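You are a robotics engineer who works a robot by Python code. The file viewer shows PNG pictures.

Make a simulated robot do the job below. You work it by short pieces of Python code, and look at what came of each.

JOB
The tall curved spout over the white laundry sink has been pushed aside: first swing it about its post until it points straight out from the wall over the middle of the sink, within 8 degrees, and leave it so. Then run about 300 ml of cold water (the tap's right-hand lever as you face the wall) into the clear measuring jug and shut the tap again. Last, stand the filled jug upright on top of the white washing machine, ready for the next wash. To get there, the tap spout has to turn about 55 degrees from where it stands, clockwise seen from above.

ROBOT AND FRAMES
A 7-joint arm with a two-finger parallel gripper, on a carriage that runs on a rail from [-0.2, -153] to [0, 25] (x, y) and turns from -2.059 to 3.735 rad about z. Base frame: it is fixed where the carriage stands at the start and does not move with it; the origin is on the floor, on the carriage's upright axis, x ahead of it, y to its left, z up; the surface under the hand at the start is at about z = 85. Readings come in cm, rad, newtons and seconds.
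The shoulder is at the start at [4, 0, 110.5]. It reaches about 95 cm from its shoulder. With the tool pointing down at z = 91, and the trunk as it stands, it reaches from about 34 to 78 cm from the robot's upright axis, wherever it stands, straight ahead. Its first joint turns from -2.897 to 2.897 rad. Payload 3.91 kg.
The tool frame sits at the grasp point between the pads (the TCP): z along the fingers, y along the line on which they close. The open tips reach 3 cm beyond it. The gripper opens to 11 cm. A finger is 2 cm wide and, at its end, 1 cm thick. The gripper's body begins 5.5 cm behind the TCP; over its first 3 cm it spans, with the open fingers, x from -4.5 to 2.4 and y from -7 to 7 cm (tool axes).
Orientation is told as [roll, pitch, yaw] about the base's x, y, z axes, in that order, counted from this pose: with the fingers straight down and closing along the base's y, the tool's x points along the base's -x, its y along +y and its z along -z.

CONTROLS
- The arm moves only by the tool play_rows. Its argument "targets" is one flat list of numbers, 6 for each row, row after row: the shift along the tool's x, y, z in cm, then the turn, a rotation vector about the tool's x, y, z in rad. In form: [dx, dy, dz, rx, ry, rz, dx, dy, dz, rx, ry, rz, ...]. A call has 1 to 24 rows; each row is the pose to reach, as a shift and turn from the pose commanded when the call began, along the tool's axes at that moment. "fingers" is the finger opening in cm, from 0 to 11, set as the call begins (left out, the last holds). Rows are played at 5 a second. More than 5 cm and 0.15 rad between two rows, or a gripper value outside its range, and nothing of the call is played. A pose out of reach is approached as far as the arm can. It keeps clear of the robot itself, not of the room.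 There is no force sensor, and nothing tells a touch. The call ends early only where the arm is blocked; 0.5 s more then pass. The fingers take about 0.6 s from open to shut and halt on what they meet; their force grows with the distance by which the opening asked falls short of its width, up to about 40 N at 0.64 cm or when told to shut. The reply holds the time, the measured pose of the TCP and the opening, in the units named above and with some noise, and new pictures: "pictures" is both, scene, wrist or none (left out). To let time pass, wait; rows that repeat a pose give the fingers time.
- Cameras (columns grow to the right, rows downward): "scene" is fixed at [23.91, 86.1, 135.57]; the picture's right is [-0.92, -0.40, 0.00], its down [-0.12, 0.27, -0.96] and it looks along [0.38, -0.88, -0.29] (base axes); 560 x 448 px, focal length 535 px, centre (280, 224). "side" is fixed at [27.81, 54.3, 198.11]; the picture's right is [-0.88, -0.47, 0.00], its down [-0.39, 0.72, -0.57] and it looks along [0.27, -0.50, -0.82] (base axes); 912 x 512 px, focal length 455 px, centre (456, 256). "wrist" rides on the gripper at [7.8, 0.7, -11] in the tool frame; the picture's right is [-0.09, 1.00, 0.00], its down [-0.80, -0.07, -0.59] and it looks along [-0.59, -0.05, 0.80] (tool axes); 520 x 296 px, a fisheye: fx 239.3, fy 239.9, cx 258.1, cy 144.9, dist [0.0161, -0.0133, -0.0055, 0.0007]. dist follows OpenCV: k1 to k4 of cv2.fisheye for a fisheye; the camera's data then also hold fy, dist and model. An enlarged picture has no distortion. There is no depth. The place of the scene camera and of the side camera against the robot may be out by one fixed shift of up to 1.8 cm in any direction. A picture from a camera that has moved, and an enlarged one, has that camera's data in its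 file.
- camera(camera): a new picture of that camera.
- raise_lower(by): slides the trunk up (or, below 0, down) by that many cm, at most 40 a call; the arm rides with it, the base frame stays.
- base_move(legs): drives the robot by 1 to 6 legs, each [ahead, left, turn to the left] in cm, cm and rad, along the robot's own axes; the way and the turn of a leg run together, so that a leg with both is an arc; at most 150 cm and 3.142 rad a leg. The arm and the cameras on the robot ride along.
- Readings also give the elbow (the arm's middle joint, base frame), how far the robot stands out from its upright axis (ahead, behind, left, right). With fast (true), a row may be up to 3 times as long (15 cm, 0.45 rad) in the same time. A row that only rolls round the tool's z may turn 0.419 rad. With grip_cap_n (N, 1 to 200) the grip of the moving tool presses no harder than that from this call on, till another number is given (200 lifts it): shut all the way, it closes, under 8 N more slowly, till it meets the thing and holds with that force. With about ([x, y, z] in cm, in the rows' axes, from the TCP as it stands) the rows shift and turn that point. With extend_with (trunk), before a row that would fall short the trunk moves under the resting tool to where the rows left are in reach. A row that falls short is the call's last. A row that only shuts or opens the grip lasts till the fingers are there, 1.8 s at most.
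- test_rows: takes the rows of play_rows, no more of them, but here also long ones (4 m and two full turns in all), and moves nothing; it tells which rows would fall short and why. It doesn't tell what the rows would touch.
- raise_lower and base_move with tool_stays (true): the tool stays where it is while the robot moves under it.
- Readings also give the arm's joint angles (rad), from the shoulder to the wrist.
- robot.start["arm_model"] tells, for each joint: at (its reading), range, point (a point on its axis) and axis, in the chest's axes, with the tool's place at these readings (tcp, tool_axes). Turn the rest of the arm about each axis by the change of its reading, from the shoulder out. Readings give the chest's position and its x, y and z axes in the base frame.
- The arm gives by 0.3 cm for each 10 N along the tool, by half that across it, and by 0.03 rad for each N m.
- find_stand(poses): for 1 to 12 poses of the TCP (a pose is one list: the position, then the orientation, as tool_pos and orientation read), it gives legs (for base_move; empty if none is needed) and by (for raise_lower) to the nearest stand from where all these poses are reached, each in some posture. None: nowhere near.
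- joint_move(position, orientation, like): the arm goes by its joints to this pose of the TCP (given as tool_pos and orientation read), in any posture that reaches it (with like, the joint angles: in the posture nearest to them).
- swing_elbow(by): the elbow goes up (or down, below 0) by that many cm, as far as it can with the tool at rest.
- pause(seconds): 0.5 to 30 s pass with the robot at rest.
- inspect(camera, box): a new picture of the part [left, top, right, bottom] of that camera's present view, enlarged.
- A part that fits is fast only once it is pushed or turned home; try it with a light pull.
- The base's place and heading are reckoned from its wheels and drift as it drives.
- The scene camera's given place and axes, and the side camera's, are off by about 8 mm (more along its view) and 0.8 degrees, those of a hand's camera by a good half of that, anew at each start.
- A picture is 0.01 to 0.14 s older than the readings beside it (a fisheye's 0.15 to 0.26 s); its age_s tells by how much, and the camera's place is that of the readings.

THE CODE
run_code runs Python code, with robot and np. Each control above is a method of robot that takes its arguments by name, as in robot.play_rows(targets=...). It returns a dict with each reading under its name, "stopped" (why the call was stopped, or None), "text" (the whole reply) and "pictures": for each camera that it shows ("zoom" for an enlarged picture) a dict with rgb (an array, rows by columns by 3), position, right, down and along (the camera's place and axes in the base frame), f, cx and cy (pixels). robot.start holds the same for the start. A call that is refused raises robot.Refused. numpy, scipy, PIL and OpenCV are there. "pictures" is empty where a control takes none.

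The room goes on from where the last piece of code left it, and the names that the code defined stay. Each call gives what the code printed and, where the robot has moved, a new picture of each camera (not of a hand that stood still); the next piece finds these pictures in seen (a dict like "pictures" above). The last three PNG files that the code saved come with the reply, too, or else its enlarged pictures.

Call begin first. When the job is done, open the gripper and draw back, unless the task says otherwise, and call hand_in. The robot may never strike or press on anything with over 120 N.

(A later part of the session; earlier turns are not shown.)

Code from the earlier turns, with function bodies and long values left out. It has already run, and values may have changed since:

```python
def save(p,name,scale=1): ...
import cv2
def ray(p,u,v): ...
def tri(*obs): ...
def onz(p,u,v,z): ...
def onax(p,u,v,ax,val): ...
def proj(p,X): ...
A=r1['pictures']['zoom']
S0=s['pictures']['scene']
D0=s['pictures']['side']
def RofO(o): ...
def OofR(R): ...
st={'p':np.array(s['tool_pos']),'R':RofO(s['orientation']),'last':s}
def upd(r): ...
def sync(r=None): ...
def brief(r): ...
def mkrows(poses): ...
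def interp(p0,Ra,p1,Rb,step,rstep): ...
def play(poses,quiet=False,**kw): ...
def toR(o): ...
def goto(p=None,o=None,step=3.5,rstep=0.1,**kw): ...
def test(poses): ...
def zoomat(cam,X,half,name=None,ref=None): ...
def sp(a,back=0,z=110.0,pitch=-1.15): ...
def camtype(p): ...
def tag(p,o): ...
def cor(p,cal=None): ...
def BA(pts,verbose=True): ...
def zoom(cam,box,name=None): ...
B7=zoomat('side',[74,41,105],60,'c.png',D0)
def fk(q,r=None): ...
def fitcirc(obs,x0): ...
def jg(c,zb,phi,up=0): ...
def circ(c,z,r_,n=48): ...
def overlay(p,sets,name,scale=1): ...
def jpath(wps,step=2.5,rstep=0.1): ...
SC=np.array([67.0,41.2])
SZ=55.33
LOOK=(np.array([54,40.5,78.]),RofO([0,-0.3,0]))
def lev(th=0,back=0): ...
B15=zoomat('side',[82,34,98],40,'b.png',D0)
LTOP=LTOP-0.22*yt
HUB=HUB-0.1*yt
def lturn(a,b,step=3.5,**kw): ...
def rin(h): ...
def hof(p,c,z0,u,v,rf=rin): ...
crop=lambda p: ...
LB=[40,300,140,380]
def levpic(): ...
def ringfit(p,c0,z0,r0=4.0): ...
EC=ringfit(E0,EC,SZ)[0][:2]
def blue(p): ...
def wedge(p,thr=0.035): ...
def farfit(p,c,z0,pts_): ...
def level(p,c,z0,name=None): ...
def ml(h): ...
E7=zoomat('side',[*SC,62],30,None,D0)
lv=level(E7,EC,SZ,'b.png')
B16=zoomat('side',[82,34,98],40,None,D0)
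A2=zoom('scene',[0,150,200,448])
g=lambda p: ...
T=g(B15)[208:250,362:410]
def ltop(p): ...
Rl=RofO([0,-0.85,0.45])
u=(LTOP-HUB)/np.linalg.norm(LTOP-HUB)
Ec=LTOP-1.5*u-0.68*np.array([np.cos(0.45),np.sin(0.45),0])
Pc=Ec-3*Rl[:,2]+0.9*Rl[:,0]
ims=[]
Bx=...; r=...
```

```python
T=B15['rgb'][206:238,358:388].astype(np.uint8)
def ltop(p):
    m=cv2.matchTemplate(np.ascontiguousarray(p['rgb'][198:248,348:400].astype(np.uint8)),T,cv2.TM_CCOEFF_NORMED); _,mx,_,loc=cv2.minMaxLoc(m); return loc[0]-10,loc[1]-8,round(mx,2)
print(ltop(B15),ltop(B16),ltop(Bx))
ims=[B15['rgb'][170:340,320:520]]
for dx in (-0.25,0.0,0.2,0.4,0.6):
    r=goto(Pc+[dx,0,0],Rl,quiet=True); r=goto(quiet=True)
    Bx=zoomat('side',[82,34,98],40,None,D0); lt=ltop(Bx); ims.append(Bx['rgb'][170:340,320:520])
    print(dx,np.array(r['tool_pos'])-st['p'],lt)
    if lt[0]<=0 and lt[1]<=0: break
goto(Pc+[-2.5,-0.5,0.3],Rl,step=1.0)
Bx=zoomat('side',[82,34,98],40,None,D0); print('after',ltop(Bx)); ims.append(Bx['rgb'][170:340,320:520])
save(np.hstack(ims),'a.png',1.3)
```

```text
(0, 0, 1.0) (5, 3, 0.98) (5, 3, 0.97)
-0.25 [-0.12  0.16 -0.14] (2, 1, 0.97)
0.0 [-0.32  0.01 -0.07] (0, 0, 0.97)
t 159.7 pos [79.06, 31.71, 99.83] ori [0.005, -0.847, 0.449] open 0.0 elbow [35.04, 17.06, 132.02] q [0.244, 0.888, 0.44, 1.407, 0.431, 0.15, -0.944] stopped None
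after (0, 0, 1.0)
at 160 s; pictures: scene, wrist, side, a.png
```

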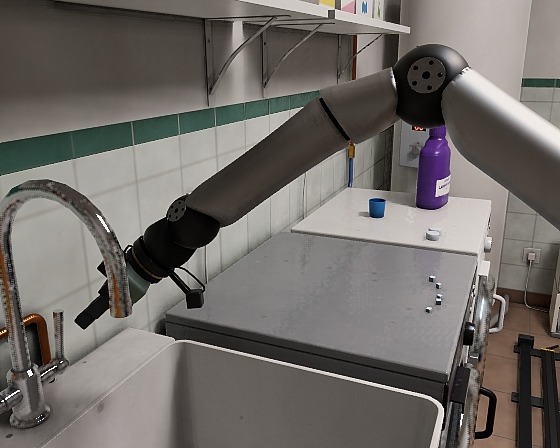

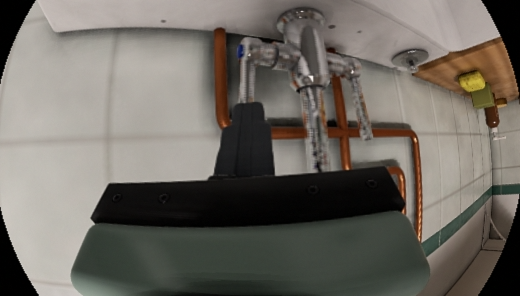

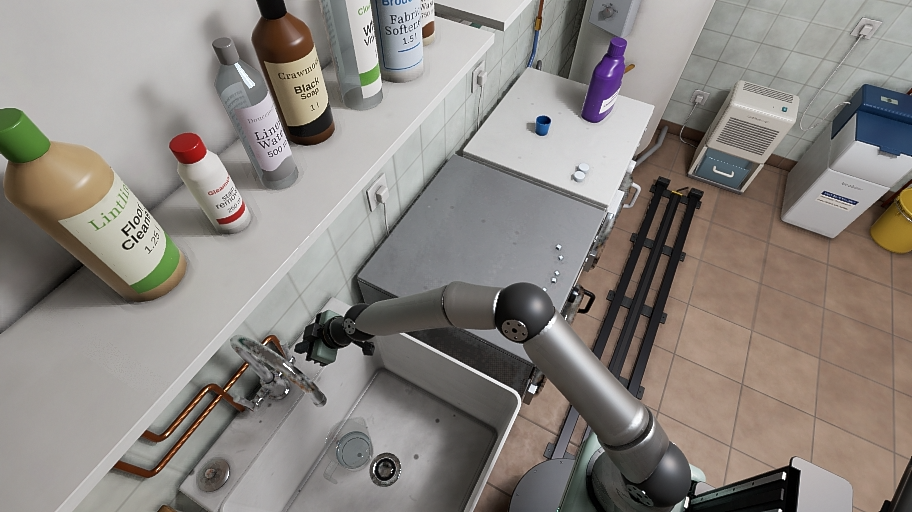

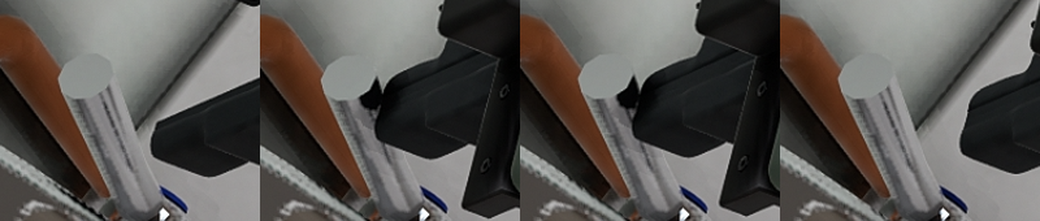

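```python
goto(*lev(0,9),step=2,grip_cap_n=200)
goto([60,25,108],[0,-0.85,0.45],fingers=4)
goto([51,38,98],[0,-0.3,0])
r=goto(*LOOK,fingers=11,step=2.5); r=goto(pictures='wrist')
L1=zoomat('wrist',[*SC,62],60,'a.png')
L2=zoomat('wrist',[SC[0]+5,SC[1],59.5],24,'b.png')
```

```text
t 160.7 pos [78.61, 30.76, 103.95] ori [0.005, -0.845, 0.448] open 0.0 elbow [33.23, 17.4, 134.38] q [0.246, 0.808, 0.412, 1.414, 0.431, 0.22, -0.908] stopped None
t 162.3 pos [60.1, 25.17, 108.27] ori [-0.001, -0.847, 0.449] open 4.0 elbow [18.45, 8.81, 142.63] q [0.956, 0.51, 1.028, 2.084, 0.44, 0.033, -1.044] stopped None
t 164.5 pos [50.85, 37.94, 98.05] ori [-0.004, -0.302, -0.004] open 4.0 elbow [19.44, 35.04, 143.45] q [-0.733, 0.447, -0.457, 2.08, 0.239, 0.379, 0.138] stopped None
t 166.6 pos [54.09, 40.24, 77.95] ori [0.0, -0.298, 0.002] open 10.98 elbow [32.68, 38.63, 130.32] q [-0.513, 0.929, -0.171, 1.908, 0.353, 0.045, 0.077] stopped None
t 166.8 pos [54.09, 40.22, 77.99] ori [0.0, -0.298, 0.002] open 10.98 elbow [32.71, 38.6, 130.51] q [-0.511, 0.927, -0.171, 1.908, 0.353, 0.044, 0.077] stopped None
at 167 s; pictures: scene, wrist, side, a.png, b.png
```

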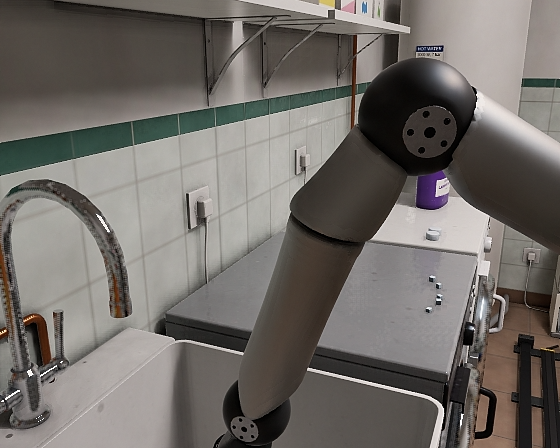

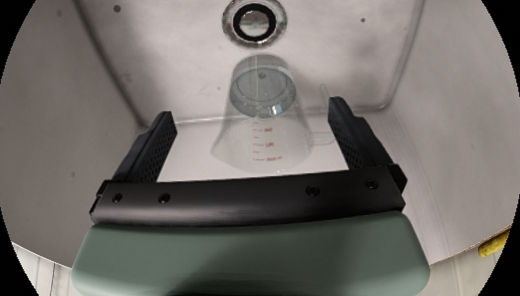

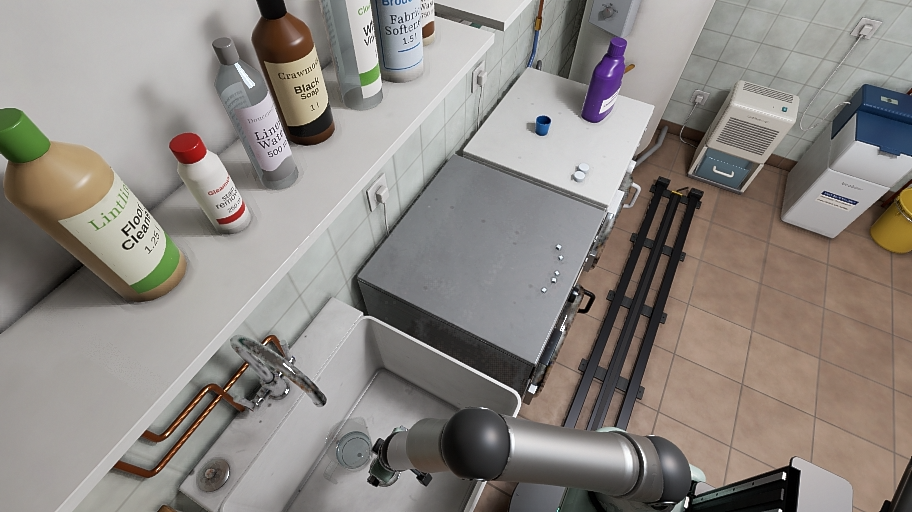

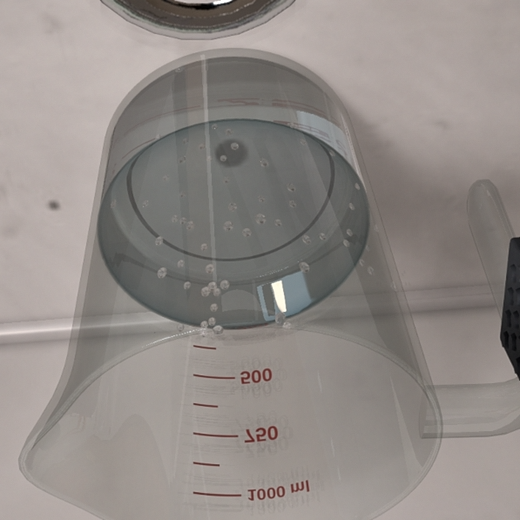

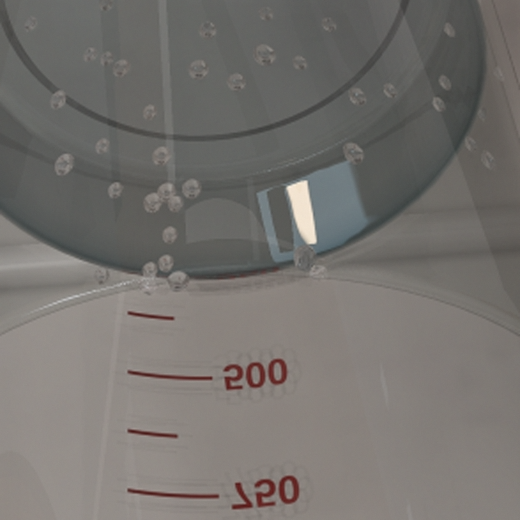

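```python
goto([52,41,80],[0,-0.1,0.8],fingers=3.6,rstep=0.12)
goto([52,41,78],jg(SC,SZ,np.pi)[1],rstep=0.12)
r=goto(*jg(SC,SZ,np.pi,7.5),step=2); r=goto()
Z18=zoom('wrist',[60,10,300,200])
overlay(Z18,[circ(SC,SZ+14.74,5.83)],'a.png',1.5)
```

```text
t 168.8 pos [51.99, 41.02, 80.03] ori [0.0, -0.102, 0.797] open 3.62 elbow [34.53, 32.08, 132.04] q [-0.276, 0.876, 0.077, 1.861, -0.044, 0.314, -0.435] stopped None
t 170.7 pos [52.04, 40.87, 78.05] ori [-0.071, -0.003, 1.572] open 3.62 elbow [35.48, 31.98, 130.3] q [-0.257, 0.93, 0.134, 1.827, -0.391, 0.342, -0.871] stopped None
t 172.2 pos [60.79, 41.1, 75.02] ori [-0.069, -0.003, 1.571] open 3.62 elbow [39.08, 30.95, 123.45] q [-0.199, 1.124, 0.169, 1.464, -0.347, 0.517, -1.004] stopped None
t 172.4 pos [60.8, 41.1, 75.03] ori [-0.071, -0.003, 1.571] open 3.62 elbow [39.08, 30.95, 123.45] q [-0.199, 1.122, 0.169, 1.466, -0.347, 0.513, -1.004] stopped None
at 172 s; pictures: scene, wrist, side, a.png
```

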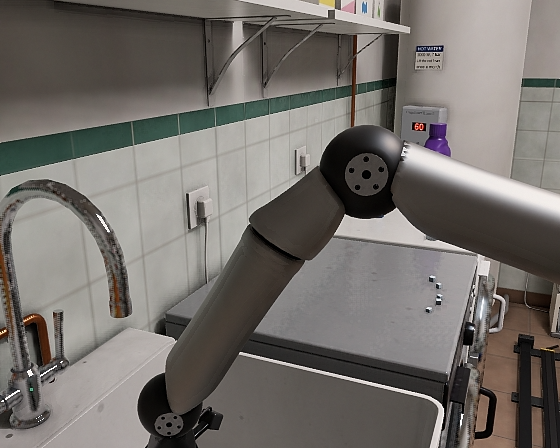

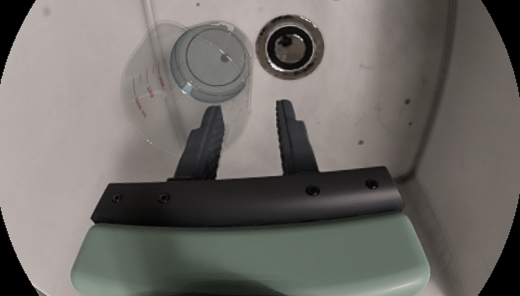

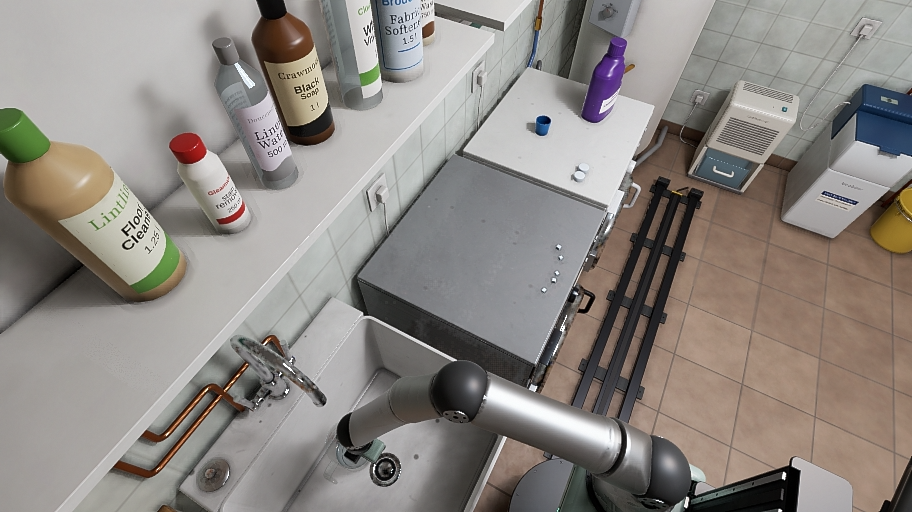

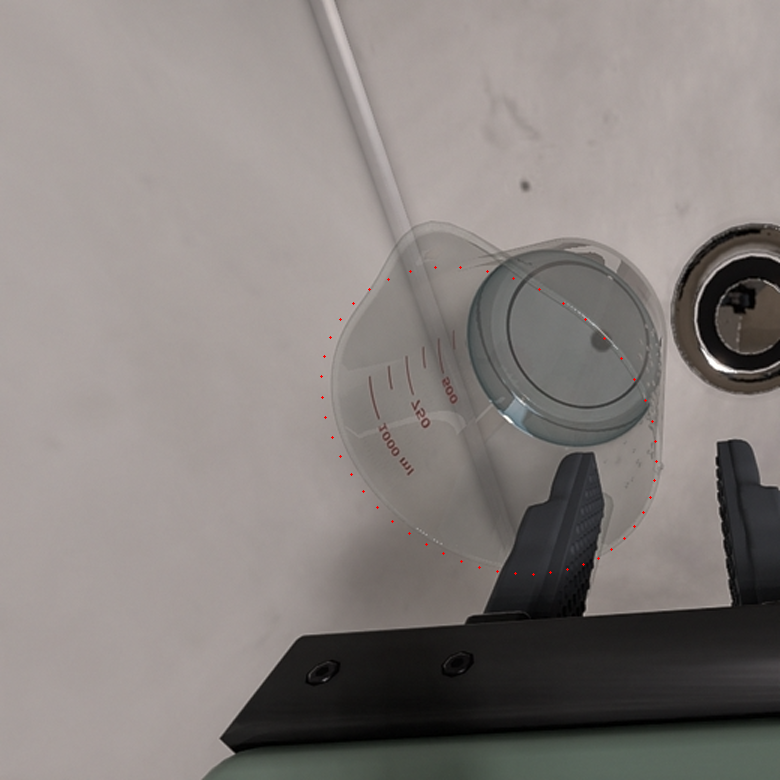

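```python
r=goto(*jg(SC,SZ,np.pi,0),step=1.5)
goto(fingers=1.4,quiet=True); r=goto(fingers=0); r=goto()
GP=np.array(r['tool_pos']); print('grip z',GP[2])
H0=zoom('wrist',[60,10,280,200],'a.png')
r=goto(*jg(SC,SZ+3,np.pi),step=0.6); robot.pause(seconds=2); r=goto()
H1=zoom('wrist',[60,10,280,200],'b.png')
```

```text
t 173.9 pos [61.49, 41.11, 67.53] ori [-0.071, -0.003, 1.571] open 3.62 elbow [40.91, 31.76, 116.82] q [-0.213, 1.3, 0.154, 1.328, -0.363, 0.471, -1.002] stopped None
t 175.1 pos [61.49, 41.1, 67.56] ori [-0.071, -0.003, 1.572] open 0.49 elbow [40.75, 31.6, 117.04] q [-0.211, 1.3, 0.154, 1.328, -0.363, 0.473, -1.004] stopped None
t 175.4 pos [61.49, 41.1, 67.56] ori [-0.071, -0.003, 1.572] open 0.49 elbow [40.75, 31.6, 117.04] q [-0.211, 1.299, 0.154, 1.328, -0.363, 0.473, -1.004] stopped None
grip z 67.56
t 176.8 pos [61.32, 41.1, 70.56] ori [-0.067, 0.001, 1.57] open 0.49 elbow [40.3, 31.61, 119.77] q [-0.208, 1.23, 0.159, 1.379, -0.361, 0.497, -1.0] stopped None
t 179.0 pos [61.34, 41.09, 70.55] ori [-0.067, 0.001, 1.57] open 0.49 elbow [40.12, 31.46, 120.03] q [-0.208, 1.23, 0.159, 1.379, -0.361, 0.497, -1.0] stopped None
at 179 s; pictures: scene, wrist, side, a.png, b.png
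```

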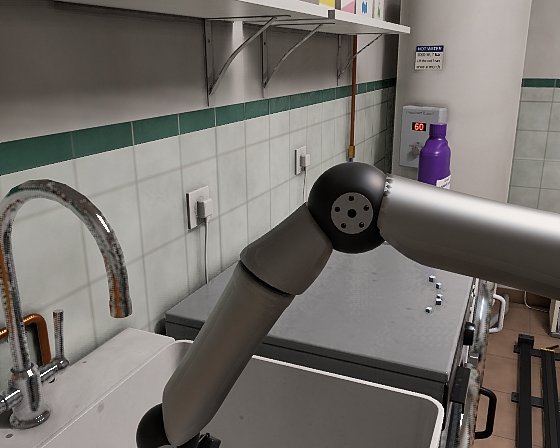

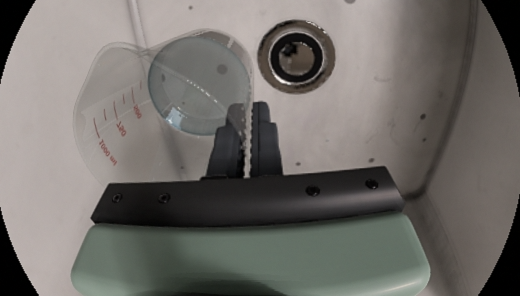

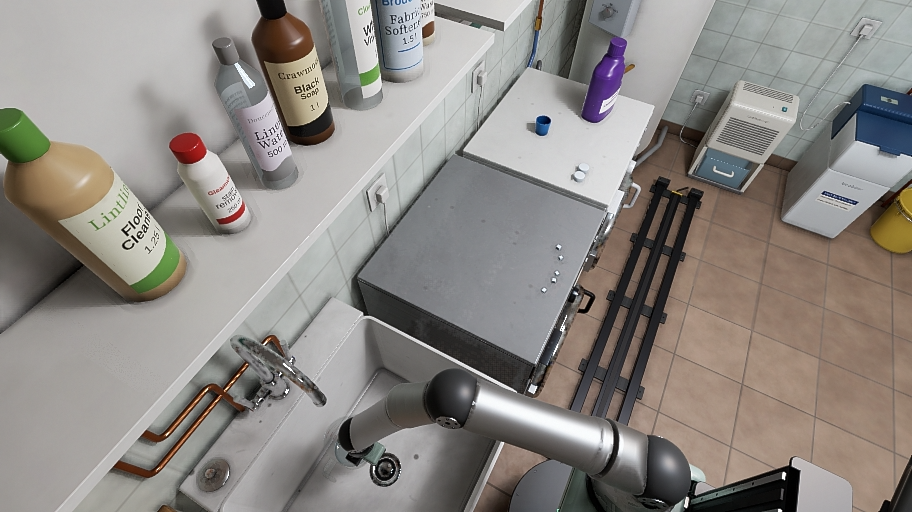

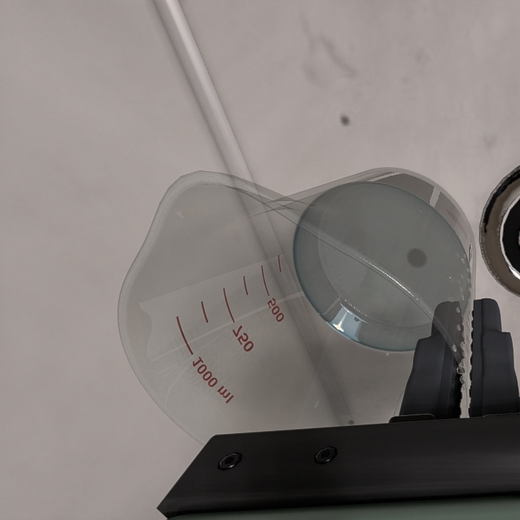

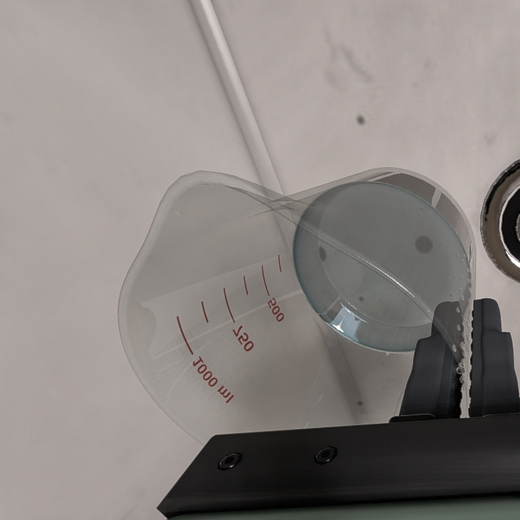

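```python
def smooth(wps,n):
    W=np.array([[*c,z,f] for c,z,f in wps],float); d=np.r_[0,np.cumsum(np.linalg.norm(np.diff(W[:,:3],axis=0),axis=1))]
    t=np.arange(1,n+1)/n; s_=d[-1]*(0.5-0.5*np.cos(np.pi*t))
    return [jg(x[:2],x[2],x[3]) for x in np.stack([np.interp(s_,d,W[:,k]) for k in range(4)],1)]
r=play(smooth([(SC,SZ+3,np.pi),([61,41],64,np.pi),([55,41],75,np.pi),([53,40],96,np.pi)],24))
if st['ok']: r=play(smooth([([53,40],96,np.pi),([52,22],96,np.pi)],14))
robot.pause(seconds=2); 
A10=zoomat('scene',[52,22,102],65,'a.png',S0)
H2=zoom('wrist',[60,10,280,200],'b.png')
zoomat('side',[55,-82,86],70,'c.png',D0);
```

```text
t 184.0 pos [47.44, 39.97, 108.33] ori [-0.067, 0.001, 1.57] open 0.48 elbow [17.7, 25.83, 146.23] q [-0.099, 0.278, 0.328, 1.918, -0.15, 0.904, -1.068] stopped None
t 187.1 pos [46.25, 21.86, 108.3] ori [-0.067, 0.001, 1.57] open 0.49 elbow [14.23, 21.79, 147.22] q [0.22, 0.169, 0.208, 2.053, -0.047, 0.855, -1.557] stopped None
at 189 s; pictures: scene, wrist, side, a.png, b.png, c.png
```

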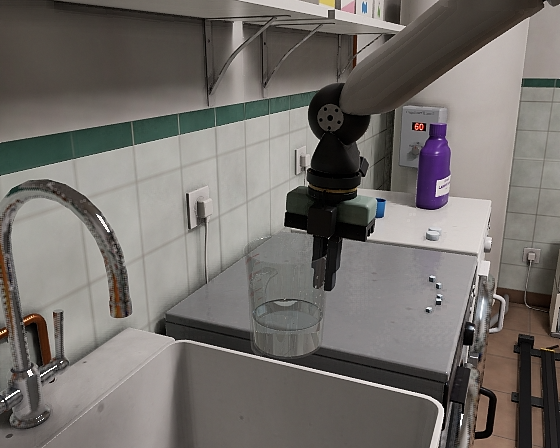

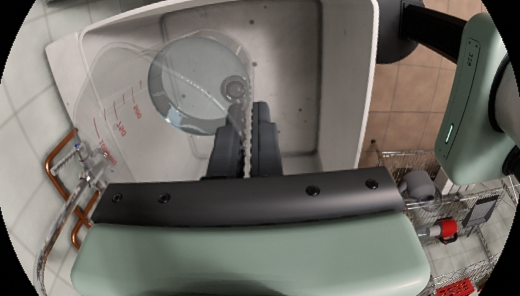

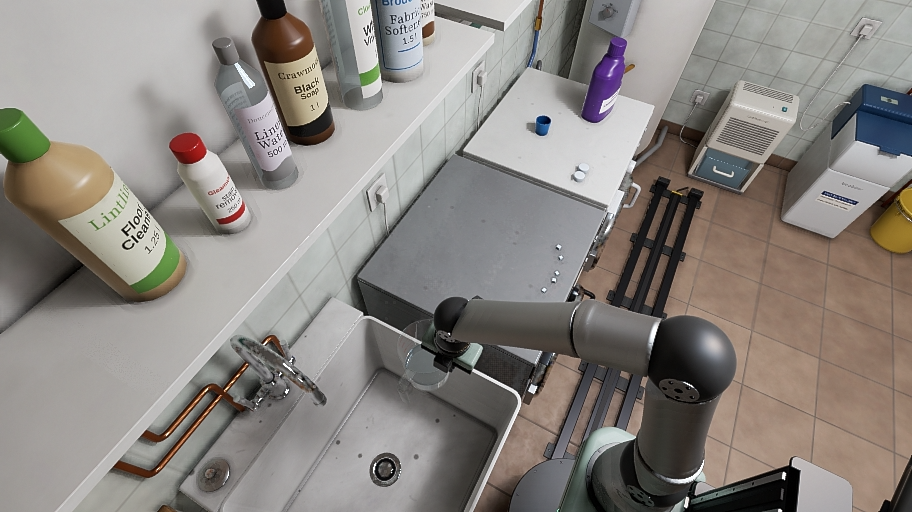

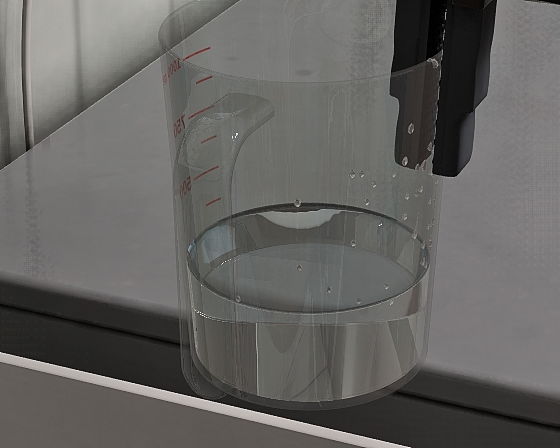

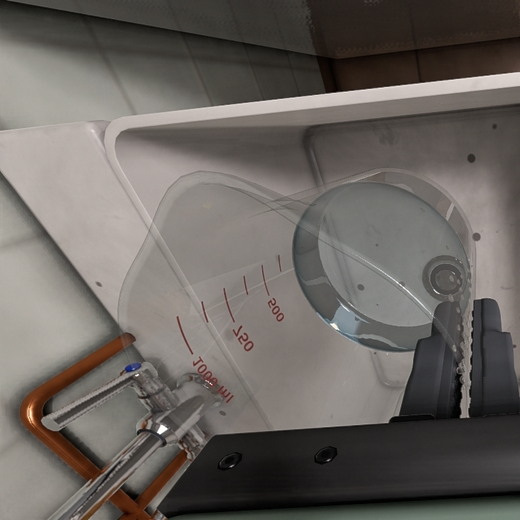

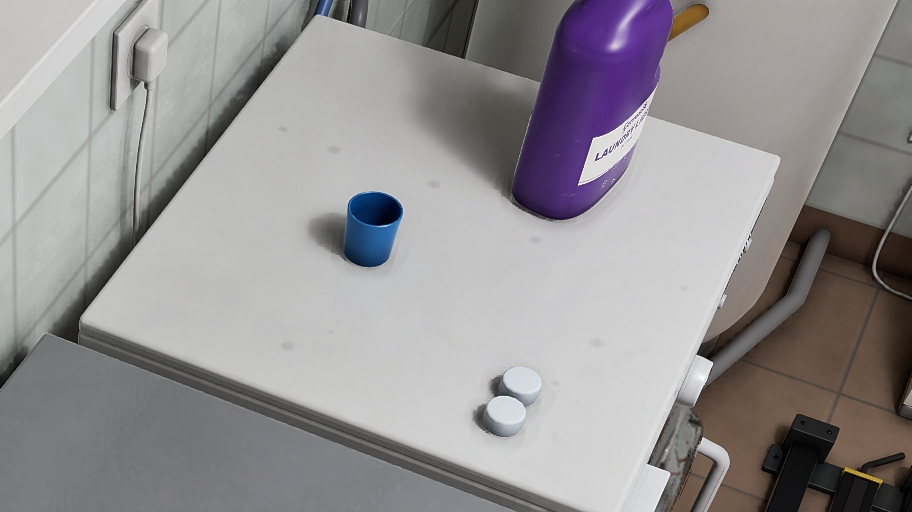

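```python
B20=zoomat('side',[55,-82,86],70,None,D0); A20=zoom('scene',[280,150,510,280],'a.png')
for nm,uv,z in [('cup',(367,250),85.4),('tab1',(503,422),85.4),('tab2',(520,392),85.4),('bottle near',(555,218),85.4),('corner',(80,323),85.4),('corner',(625,510),85.4),('corner',(318,16),85.4),('corner',(780,157),85.4)]:
    print(nm,onz(cor(B20),*uv,z))
r=upd(robot.base_move(legs=[[0,-72,0]])); print(r['text'])
sync(r); print(st['p'],OofR(st['R']))
robot.pause(seconds=1.5)
H3=zoom('wrist',[60,10,280,200],'b.png')
```

```text
cup [ 65.52 -82.88  85.4 ]
tab1 [ 44.65 -66.17  85.4 ]
tab2 [ 44.61 -70.8   85.4 ]
bottle near [ 50.19 -97.33  85.4 ]
corner [ 86.19 -58.68  85.4 ]
corner [ 31.08 -60.98  85.4 ]
corner [  86.77 -118.99   85.4 ]
corner [  32.12 -119.23   85.4 ]
t: 193.1
tool_pos: [46.29, -49.8, 108.24]
orientation: [-0.068, 0.003, 1.578]
opening: 0.49
joint angles: [0.22, 0.169, 0.208, 2.053, -0.047, 0.855, -1.555]
elbow: [13.88, -50.43, 147.24]
trunk travel left (down, up): [-55.0, 4.0]
robot x, y, heading: [-0.33, -49.18, 0.003]
stands out: [51.6, 20.9, 95.0, 125.2]
chest position: [-0.1, -48.96, 110.5]
chest axes: [[1.0, 0.0064, -0.0001], [-0.0064, 1.0, -0.0002], [0.0001, 0.0002, 1.0]]
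[ 46.29 -49.8  108.24] [-0.07  0.    1.58]
at 195 s; pictures: scene, wrist, side, a.png, b.png
```

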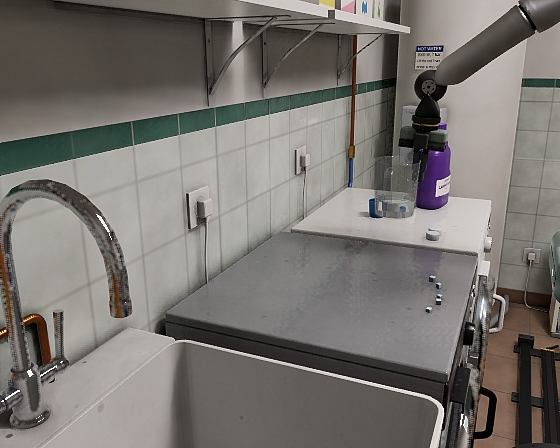

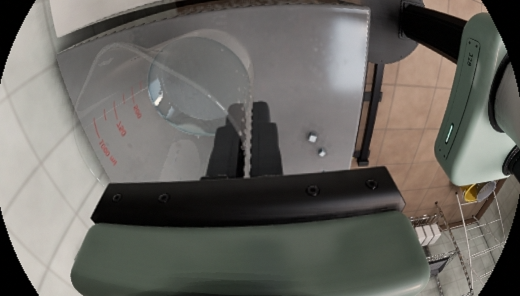

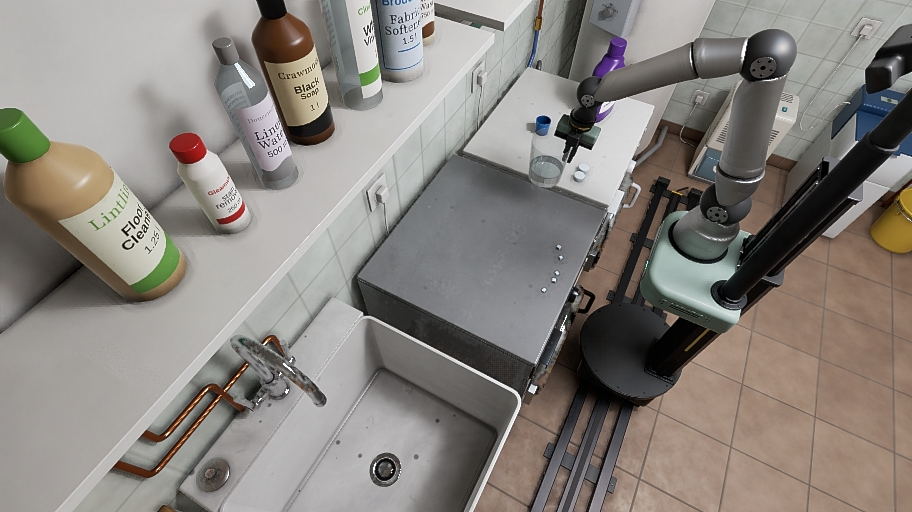

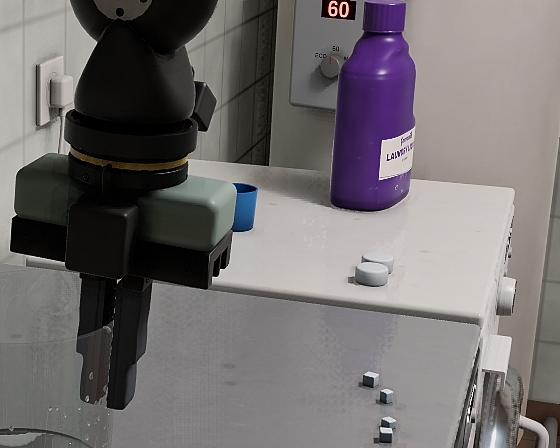

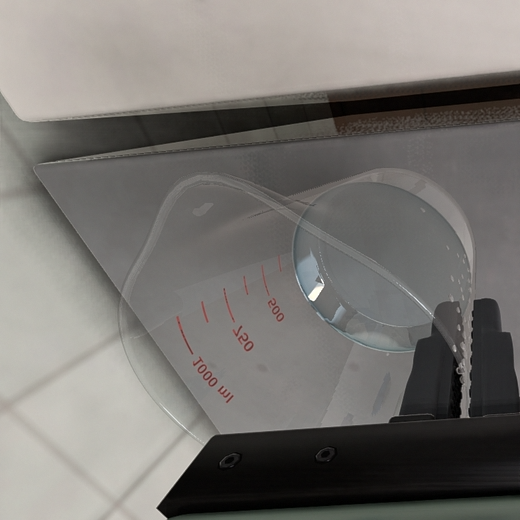

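```python
WC=np.array([55.5,-74.0])
c0=np.array([51.9,-49.8])
r=play(smooth([(c0,96,np.pi),(WC,95,np.pi)],16),pictures='wrist'); V21=tag(r['pictures']['wrist'],r['orientation'])
robot.pause(seconds=1); V21=tag(robot.camera(camera='wrist')['pictures']['wrist'],r['orientation'])
overlay(V21,[circ(WC,85.4,4.9),np.array([[44.65,-66.17,87],[44.6,-70.8,87],[65.5,-82.9,85.4]]),np.array([[x,-59.5,85.4] for x in range(32,86,3)])],'a.png',2.2)
B21=zoomat('side',[55,-78,90],60,None,D0); overlay(B21,[circ(WC,85.4,4.9)],'b.png')
A21=zoomat('scene',[55,-78,95],50,None,S0); overlay(A21,[circ(WC,85.4,4.9),circ(WC,95,4.8)],'c.png',1.5)
```

```text
t 198.6 pos [49.97, -74.02, 107.17] ori [-0.073, 0.001, 1.569] open 0.49 elbow [19.75, -58.72, 143.68] q [0.572, 0.412, 0.072, 1.728, 0.005, 0.937, -2.073] stopped None
at 200 s; pictures: scene, wrist, side, a.png, b.png, c.png
```

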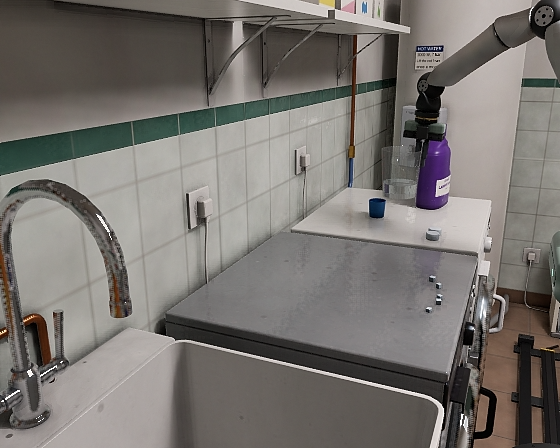

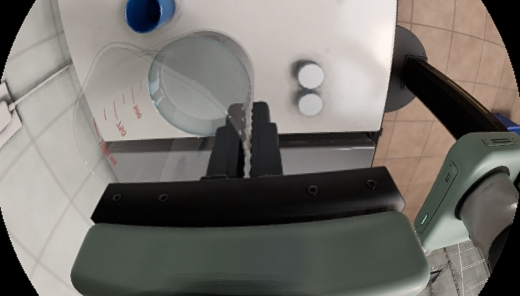

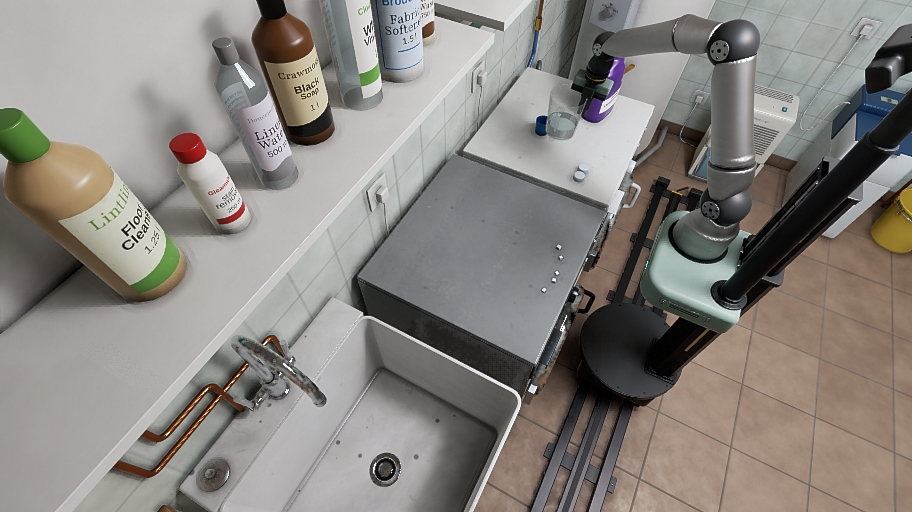

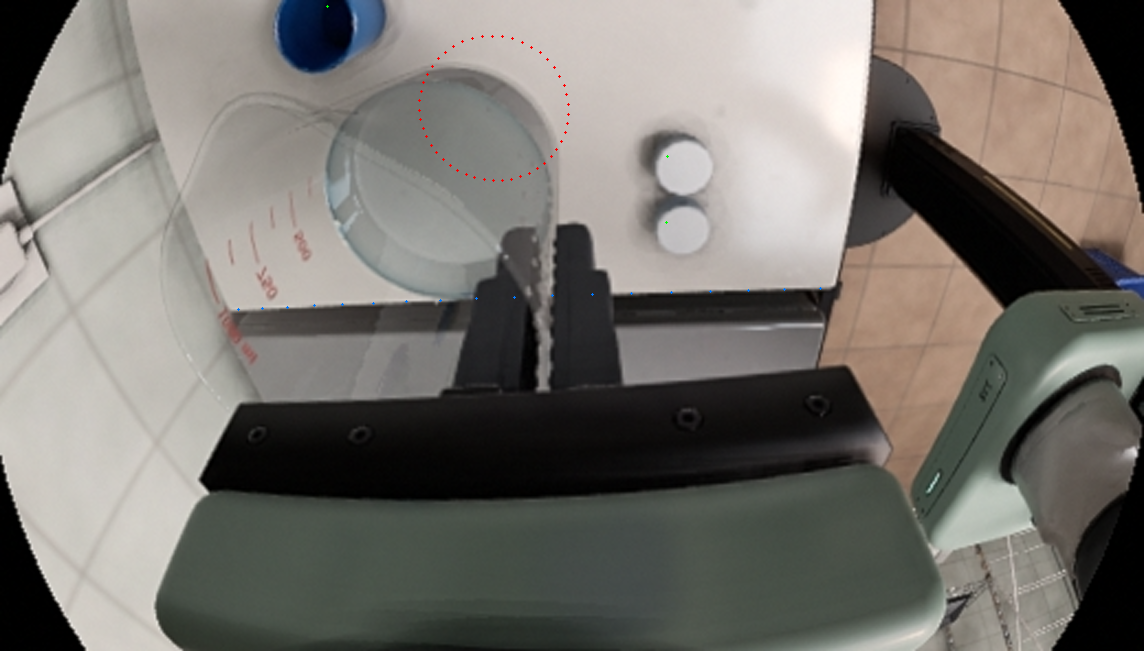

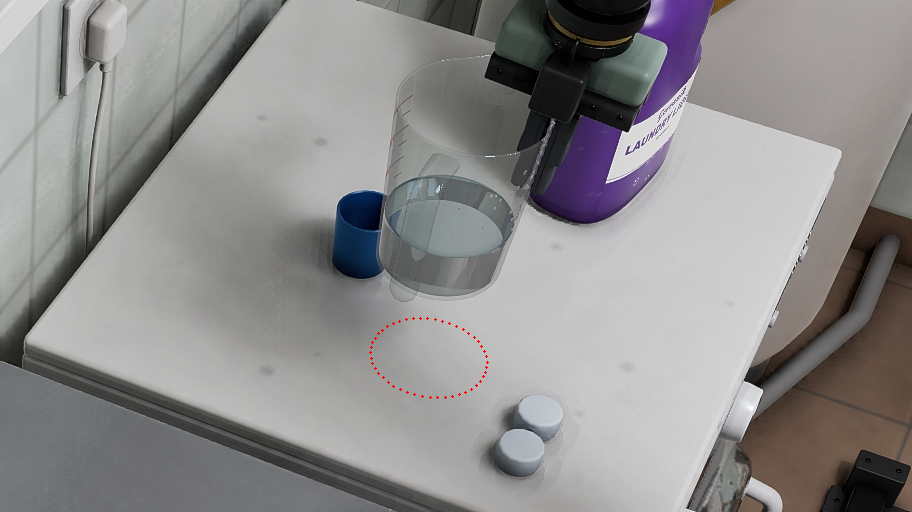

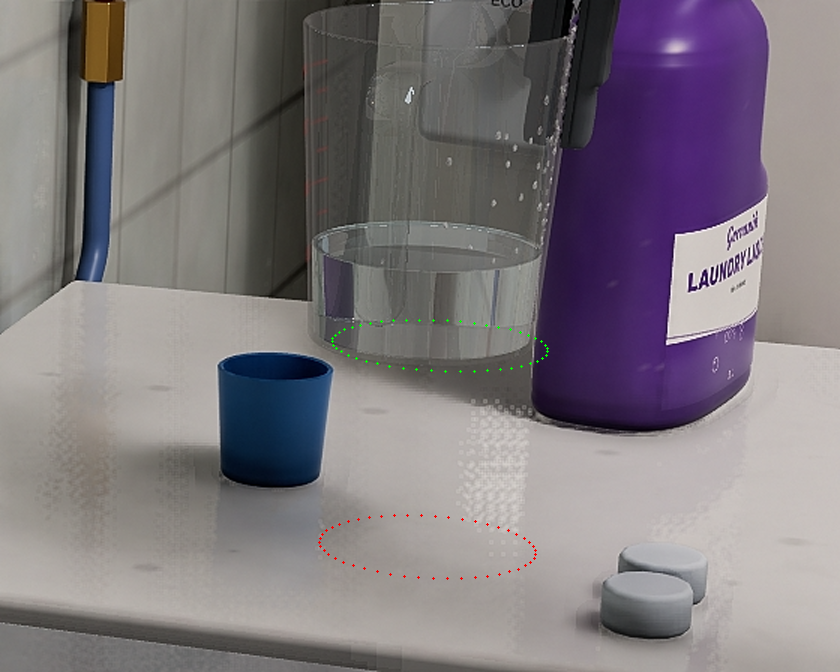

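```python
r=play(smooth([(WC,95,np.pi),(WC,87.2,np.pi)],10)); r=goto(quiet=True); e0=r['tool_pos'][2]-st['p'][2]; print('e0',e0)
for zb in np.arange(86.9,84.3,-0.25):
    r=goto(*jg(WC,zb,np.pi),quiet=True); r=goto(quiet=True); e=r['tool_pos'][2]-st['p'][2]
    print(round(zb,2),r['tool_pos'],round(e,2),r['orientation'])
    if e-e0>0.22: break
H4=zoom('wrist',[60,10,280,200],'a.png'); zoomat('scene',[55,-74,92],45,'b.png',S0);
```

```text
t 202.0 pos [49.87, -73.91, 99.33] ori [-0.071, 0.0, 1.571] open 0.49 elbow [22.85, -60.57, 141.82] q [0.576, 0.522, 0.073, 1.803, -0.002, 0.756, -2.077] stopped None
e0 -0.07000000000000739
86.9 [49.94, -73.98, 99.13] 0.03 [-0.071, -0.001, 1.569]
86.65 [49.9, -73.97, 98.88] 0.03 [-0.071, -0.001, 1.569]
86.4 [49.98, -74.0, 98.53] -0.07 [-0.071, -0.001, 1.569]
86.15 [49.8, -73.89, 98.32] -0.03 [-0.071, -0.001, 1.569]
85.9 [49.8, -73.93, 98.14] 0.04 [-0.071, -0.001, 1.569]
85.65 [49.85, -74.01, 97.74] -0.11 [-0.071, 0.0, 1.569]
85.4 [49.96, -74.07, 97.67] 0.07 [-0.071, -0.001, 1.569]
85.15 [49.98, -74.07, 97.67] 0.32 [-0.069, -0.001, 1.571]
at 209 s; pictures: scene, wrist, side, a.png, b.png
```

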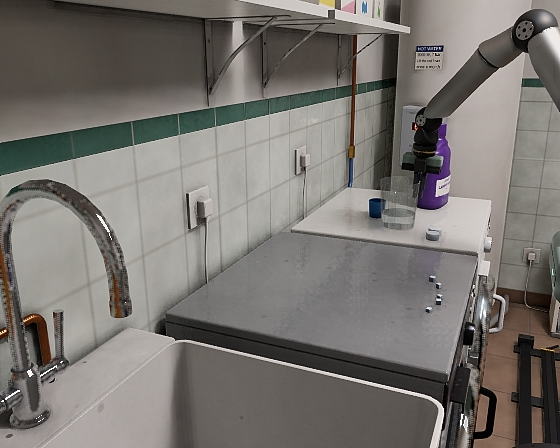

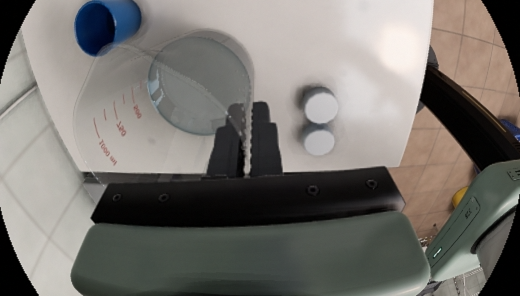

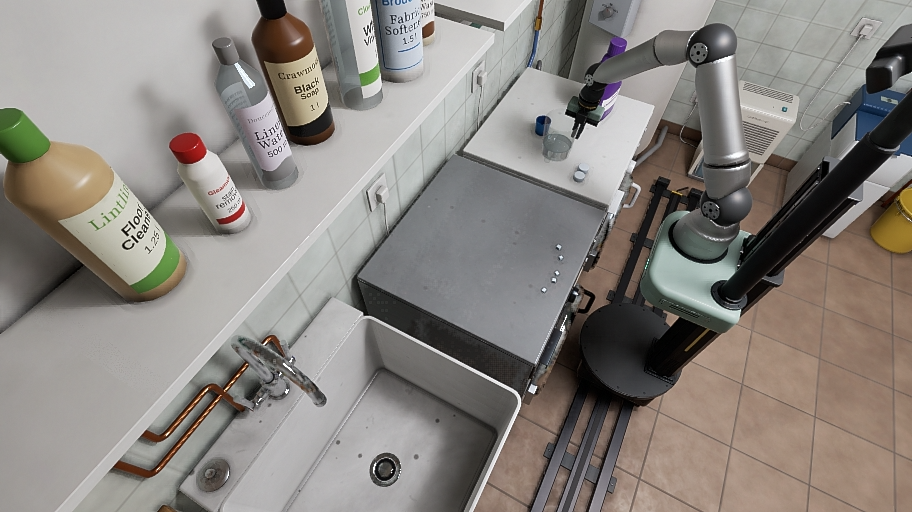

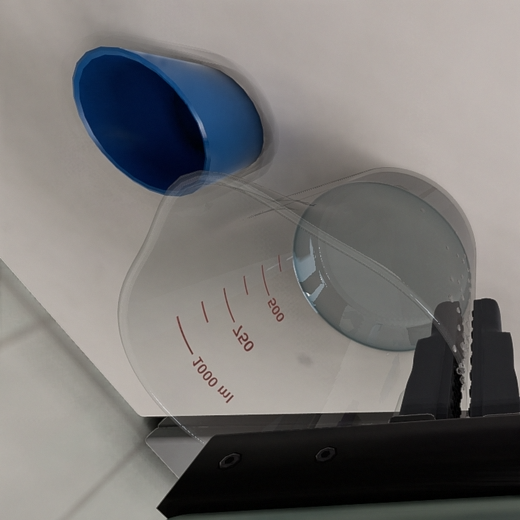

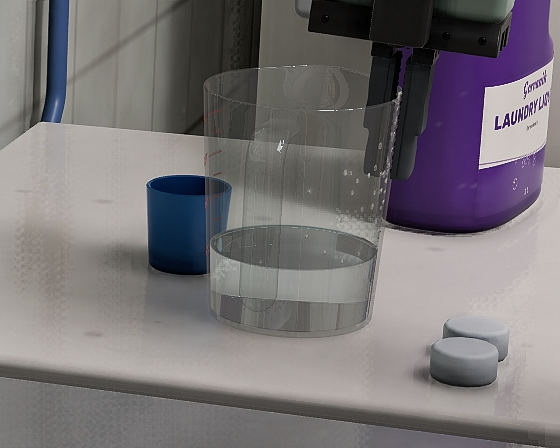

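```python
goto(*jg(WC,85.4,np.pi),quiet=True)
goto(fingers=1.2,quiet=True); goto(fingers=3.6); goto(quiet=True)
r=goto(*jg(WC,85.4,np.pi,9),step=1.5)
r=goto([47,-66,120],None,step=2.5,fingers=11)
r=goto([38,-48,125],[0,0,0.6],step=3,rstep=0.12)
robot.pause(seconds=3)
A22=zoomat('scene',[55,-74,92],40,'a.png',S0)
B22=zoomat('side',[74,41,105],60,'b.png',D0)
A23=zoom('scene',[0,150,200,448],'c.png')
print('lever',ltop(zoomat('side',[82,34,98],40,None,D0)))
d=np.abs(B22['rgb'][:, :620].astype(int)-B7['rgb'][:, :620].astype(int)).mean(); print('diff to the picture after the swing',d)
print('tip',*tri((cor(A23),181,246),(cor(B22),577,358)))
```

```text
t 210.3 pos [49.85, -73.92, 97.61] ori [-0.07, 0.0, 1.569] open 3.57 elbow [23.25, -61.14, 140.82] q [0.574, 0.552, 0.073, 1.812, -0.003, 0.717, -2.073] stopped None
t 212.4 pos [49.13, -73.97, 106.63] ori [-0.07, 0.0, 1.569] open 3.57 elbow [19.47, -58.86, 143.75] q [0.593, 0.407, 0.086, 1.758, 0.002, 0.915, -2.08] stopped None
t 214.2 pos [47.0, -65.96, 120.03] ori [-0.073, 0.0, 1.57] open 10.97 elbow [12.47, -53.06, 147.34] q [0.508, 0.152, 0.127, 1.723, 0.007, 1.199, -1.946] stopped None
t 216.4 pos [37.94, -48.01, 125.25] ori [0.0, -0.001, 0.598] open 10.97 elbow [1.99, -47.13, 148.8] q [0.321, -0.162, 0.298, 1.913, 0.049, 1.384, -0.628] stopped None
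lever (0, 2, 0.83)
diff to the picture after the swing 8.84998319892473
tip [ 65.6   41.28 106.58] [0.13, 0.13]
at 219 s; pictures: scene, wrist, side, a.png, b.png, c.png
```

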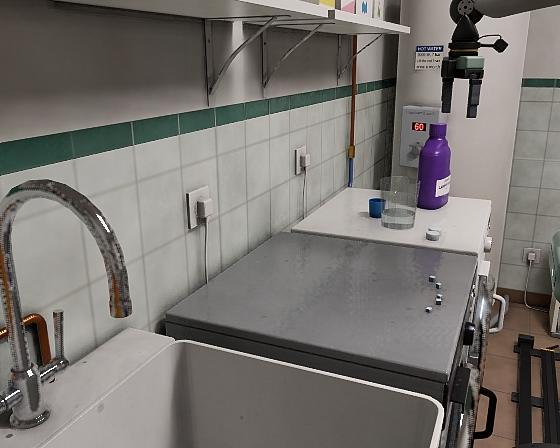

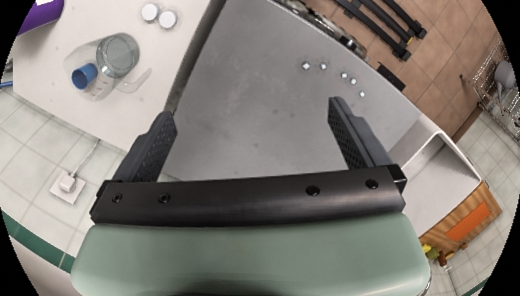

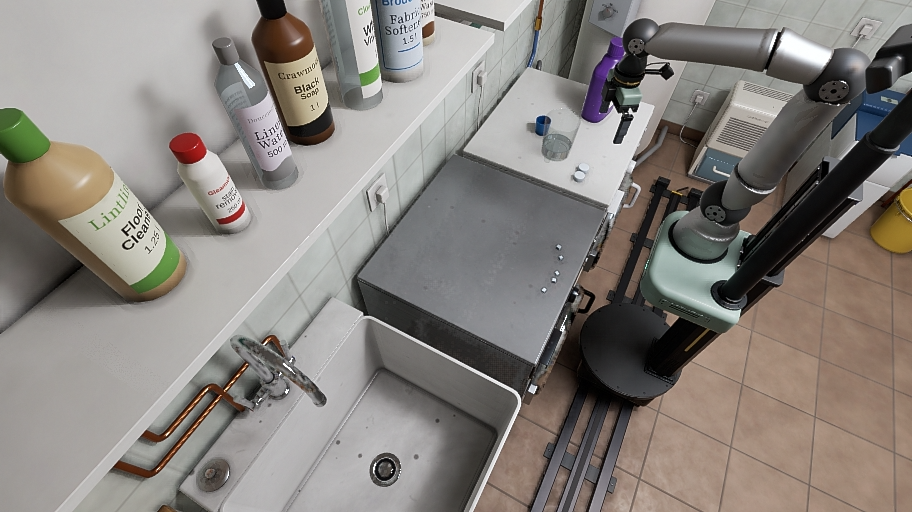

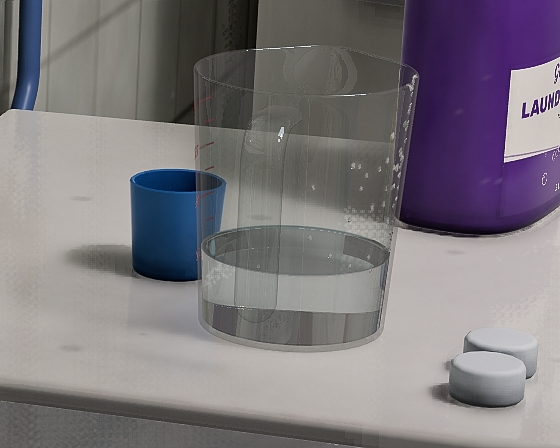

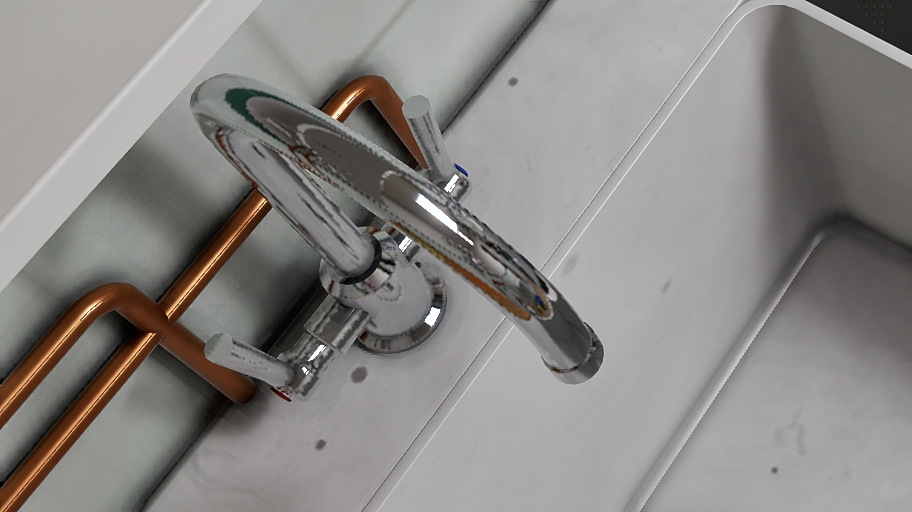

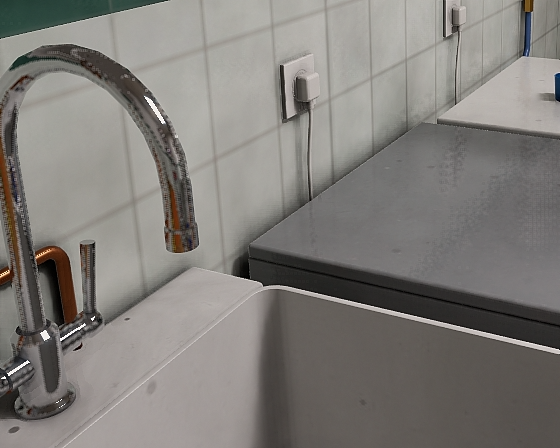

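Request:
hand_in()

```text
Handed in.
```

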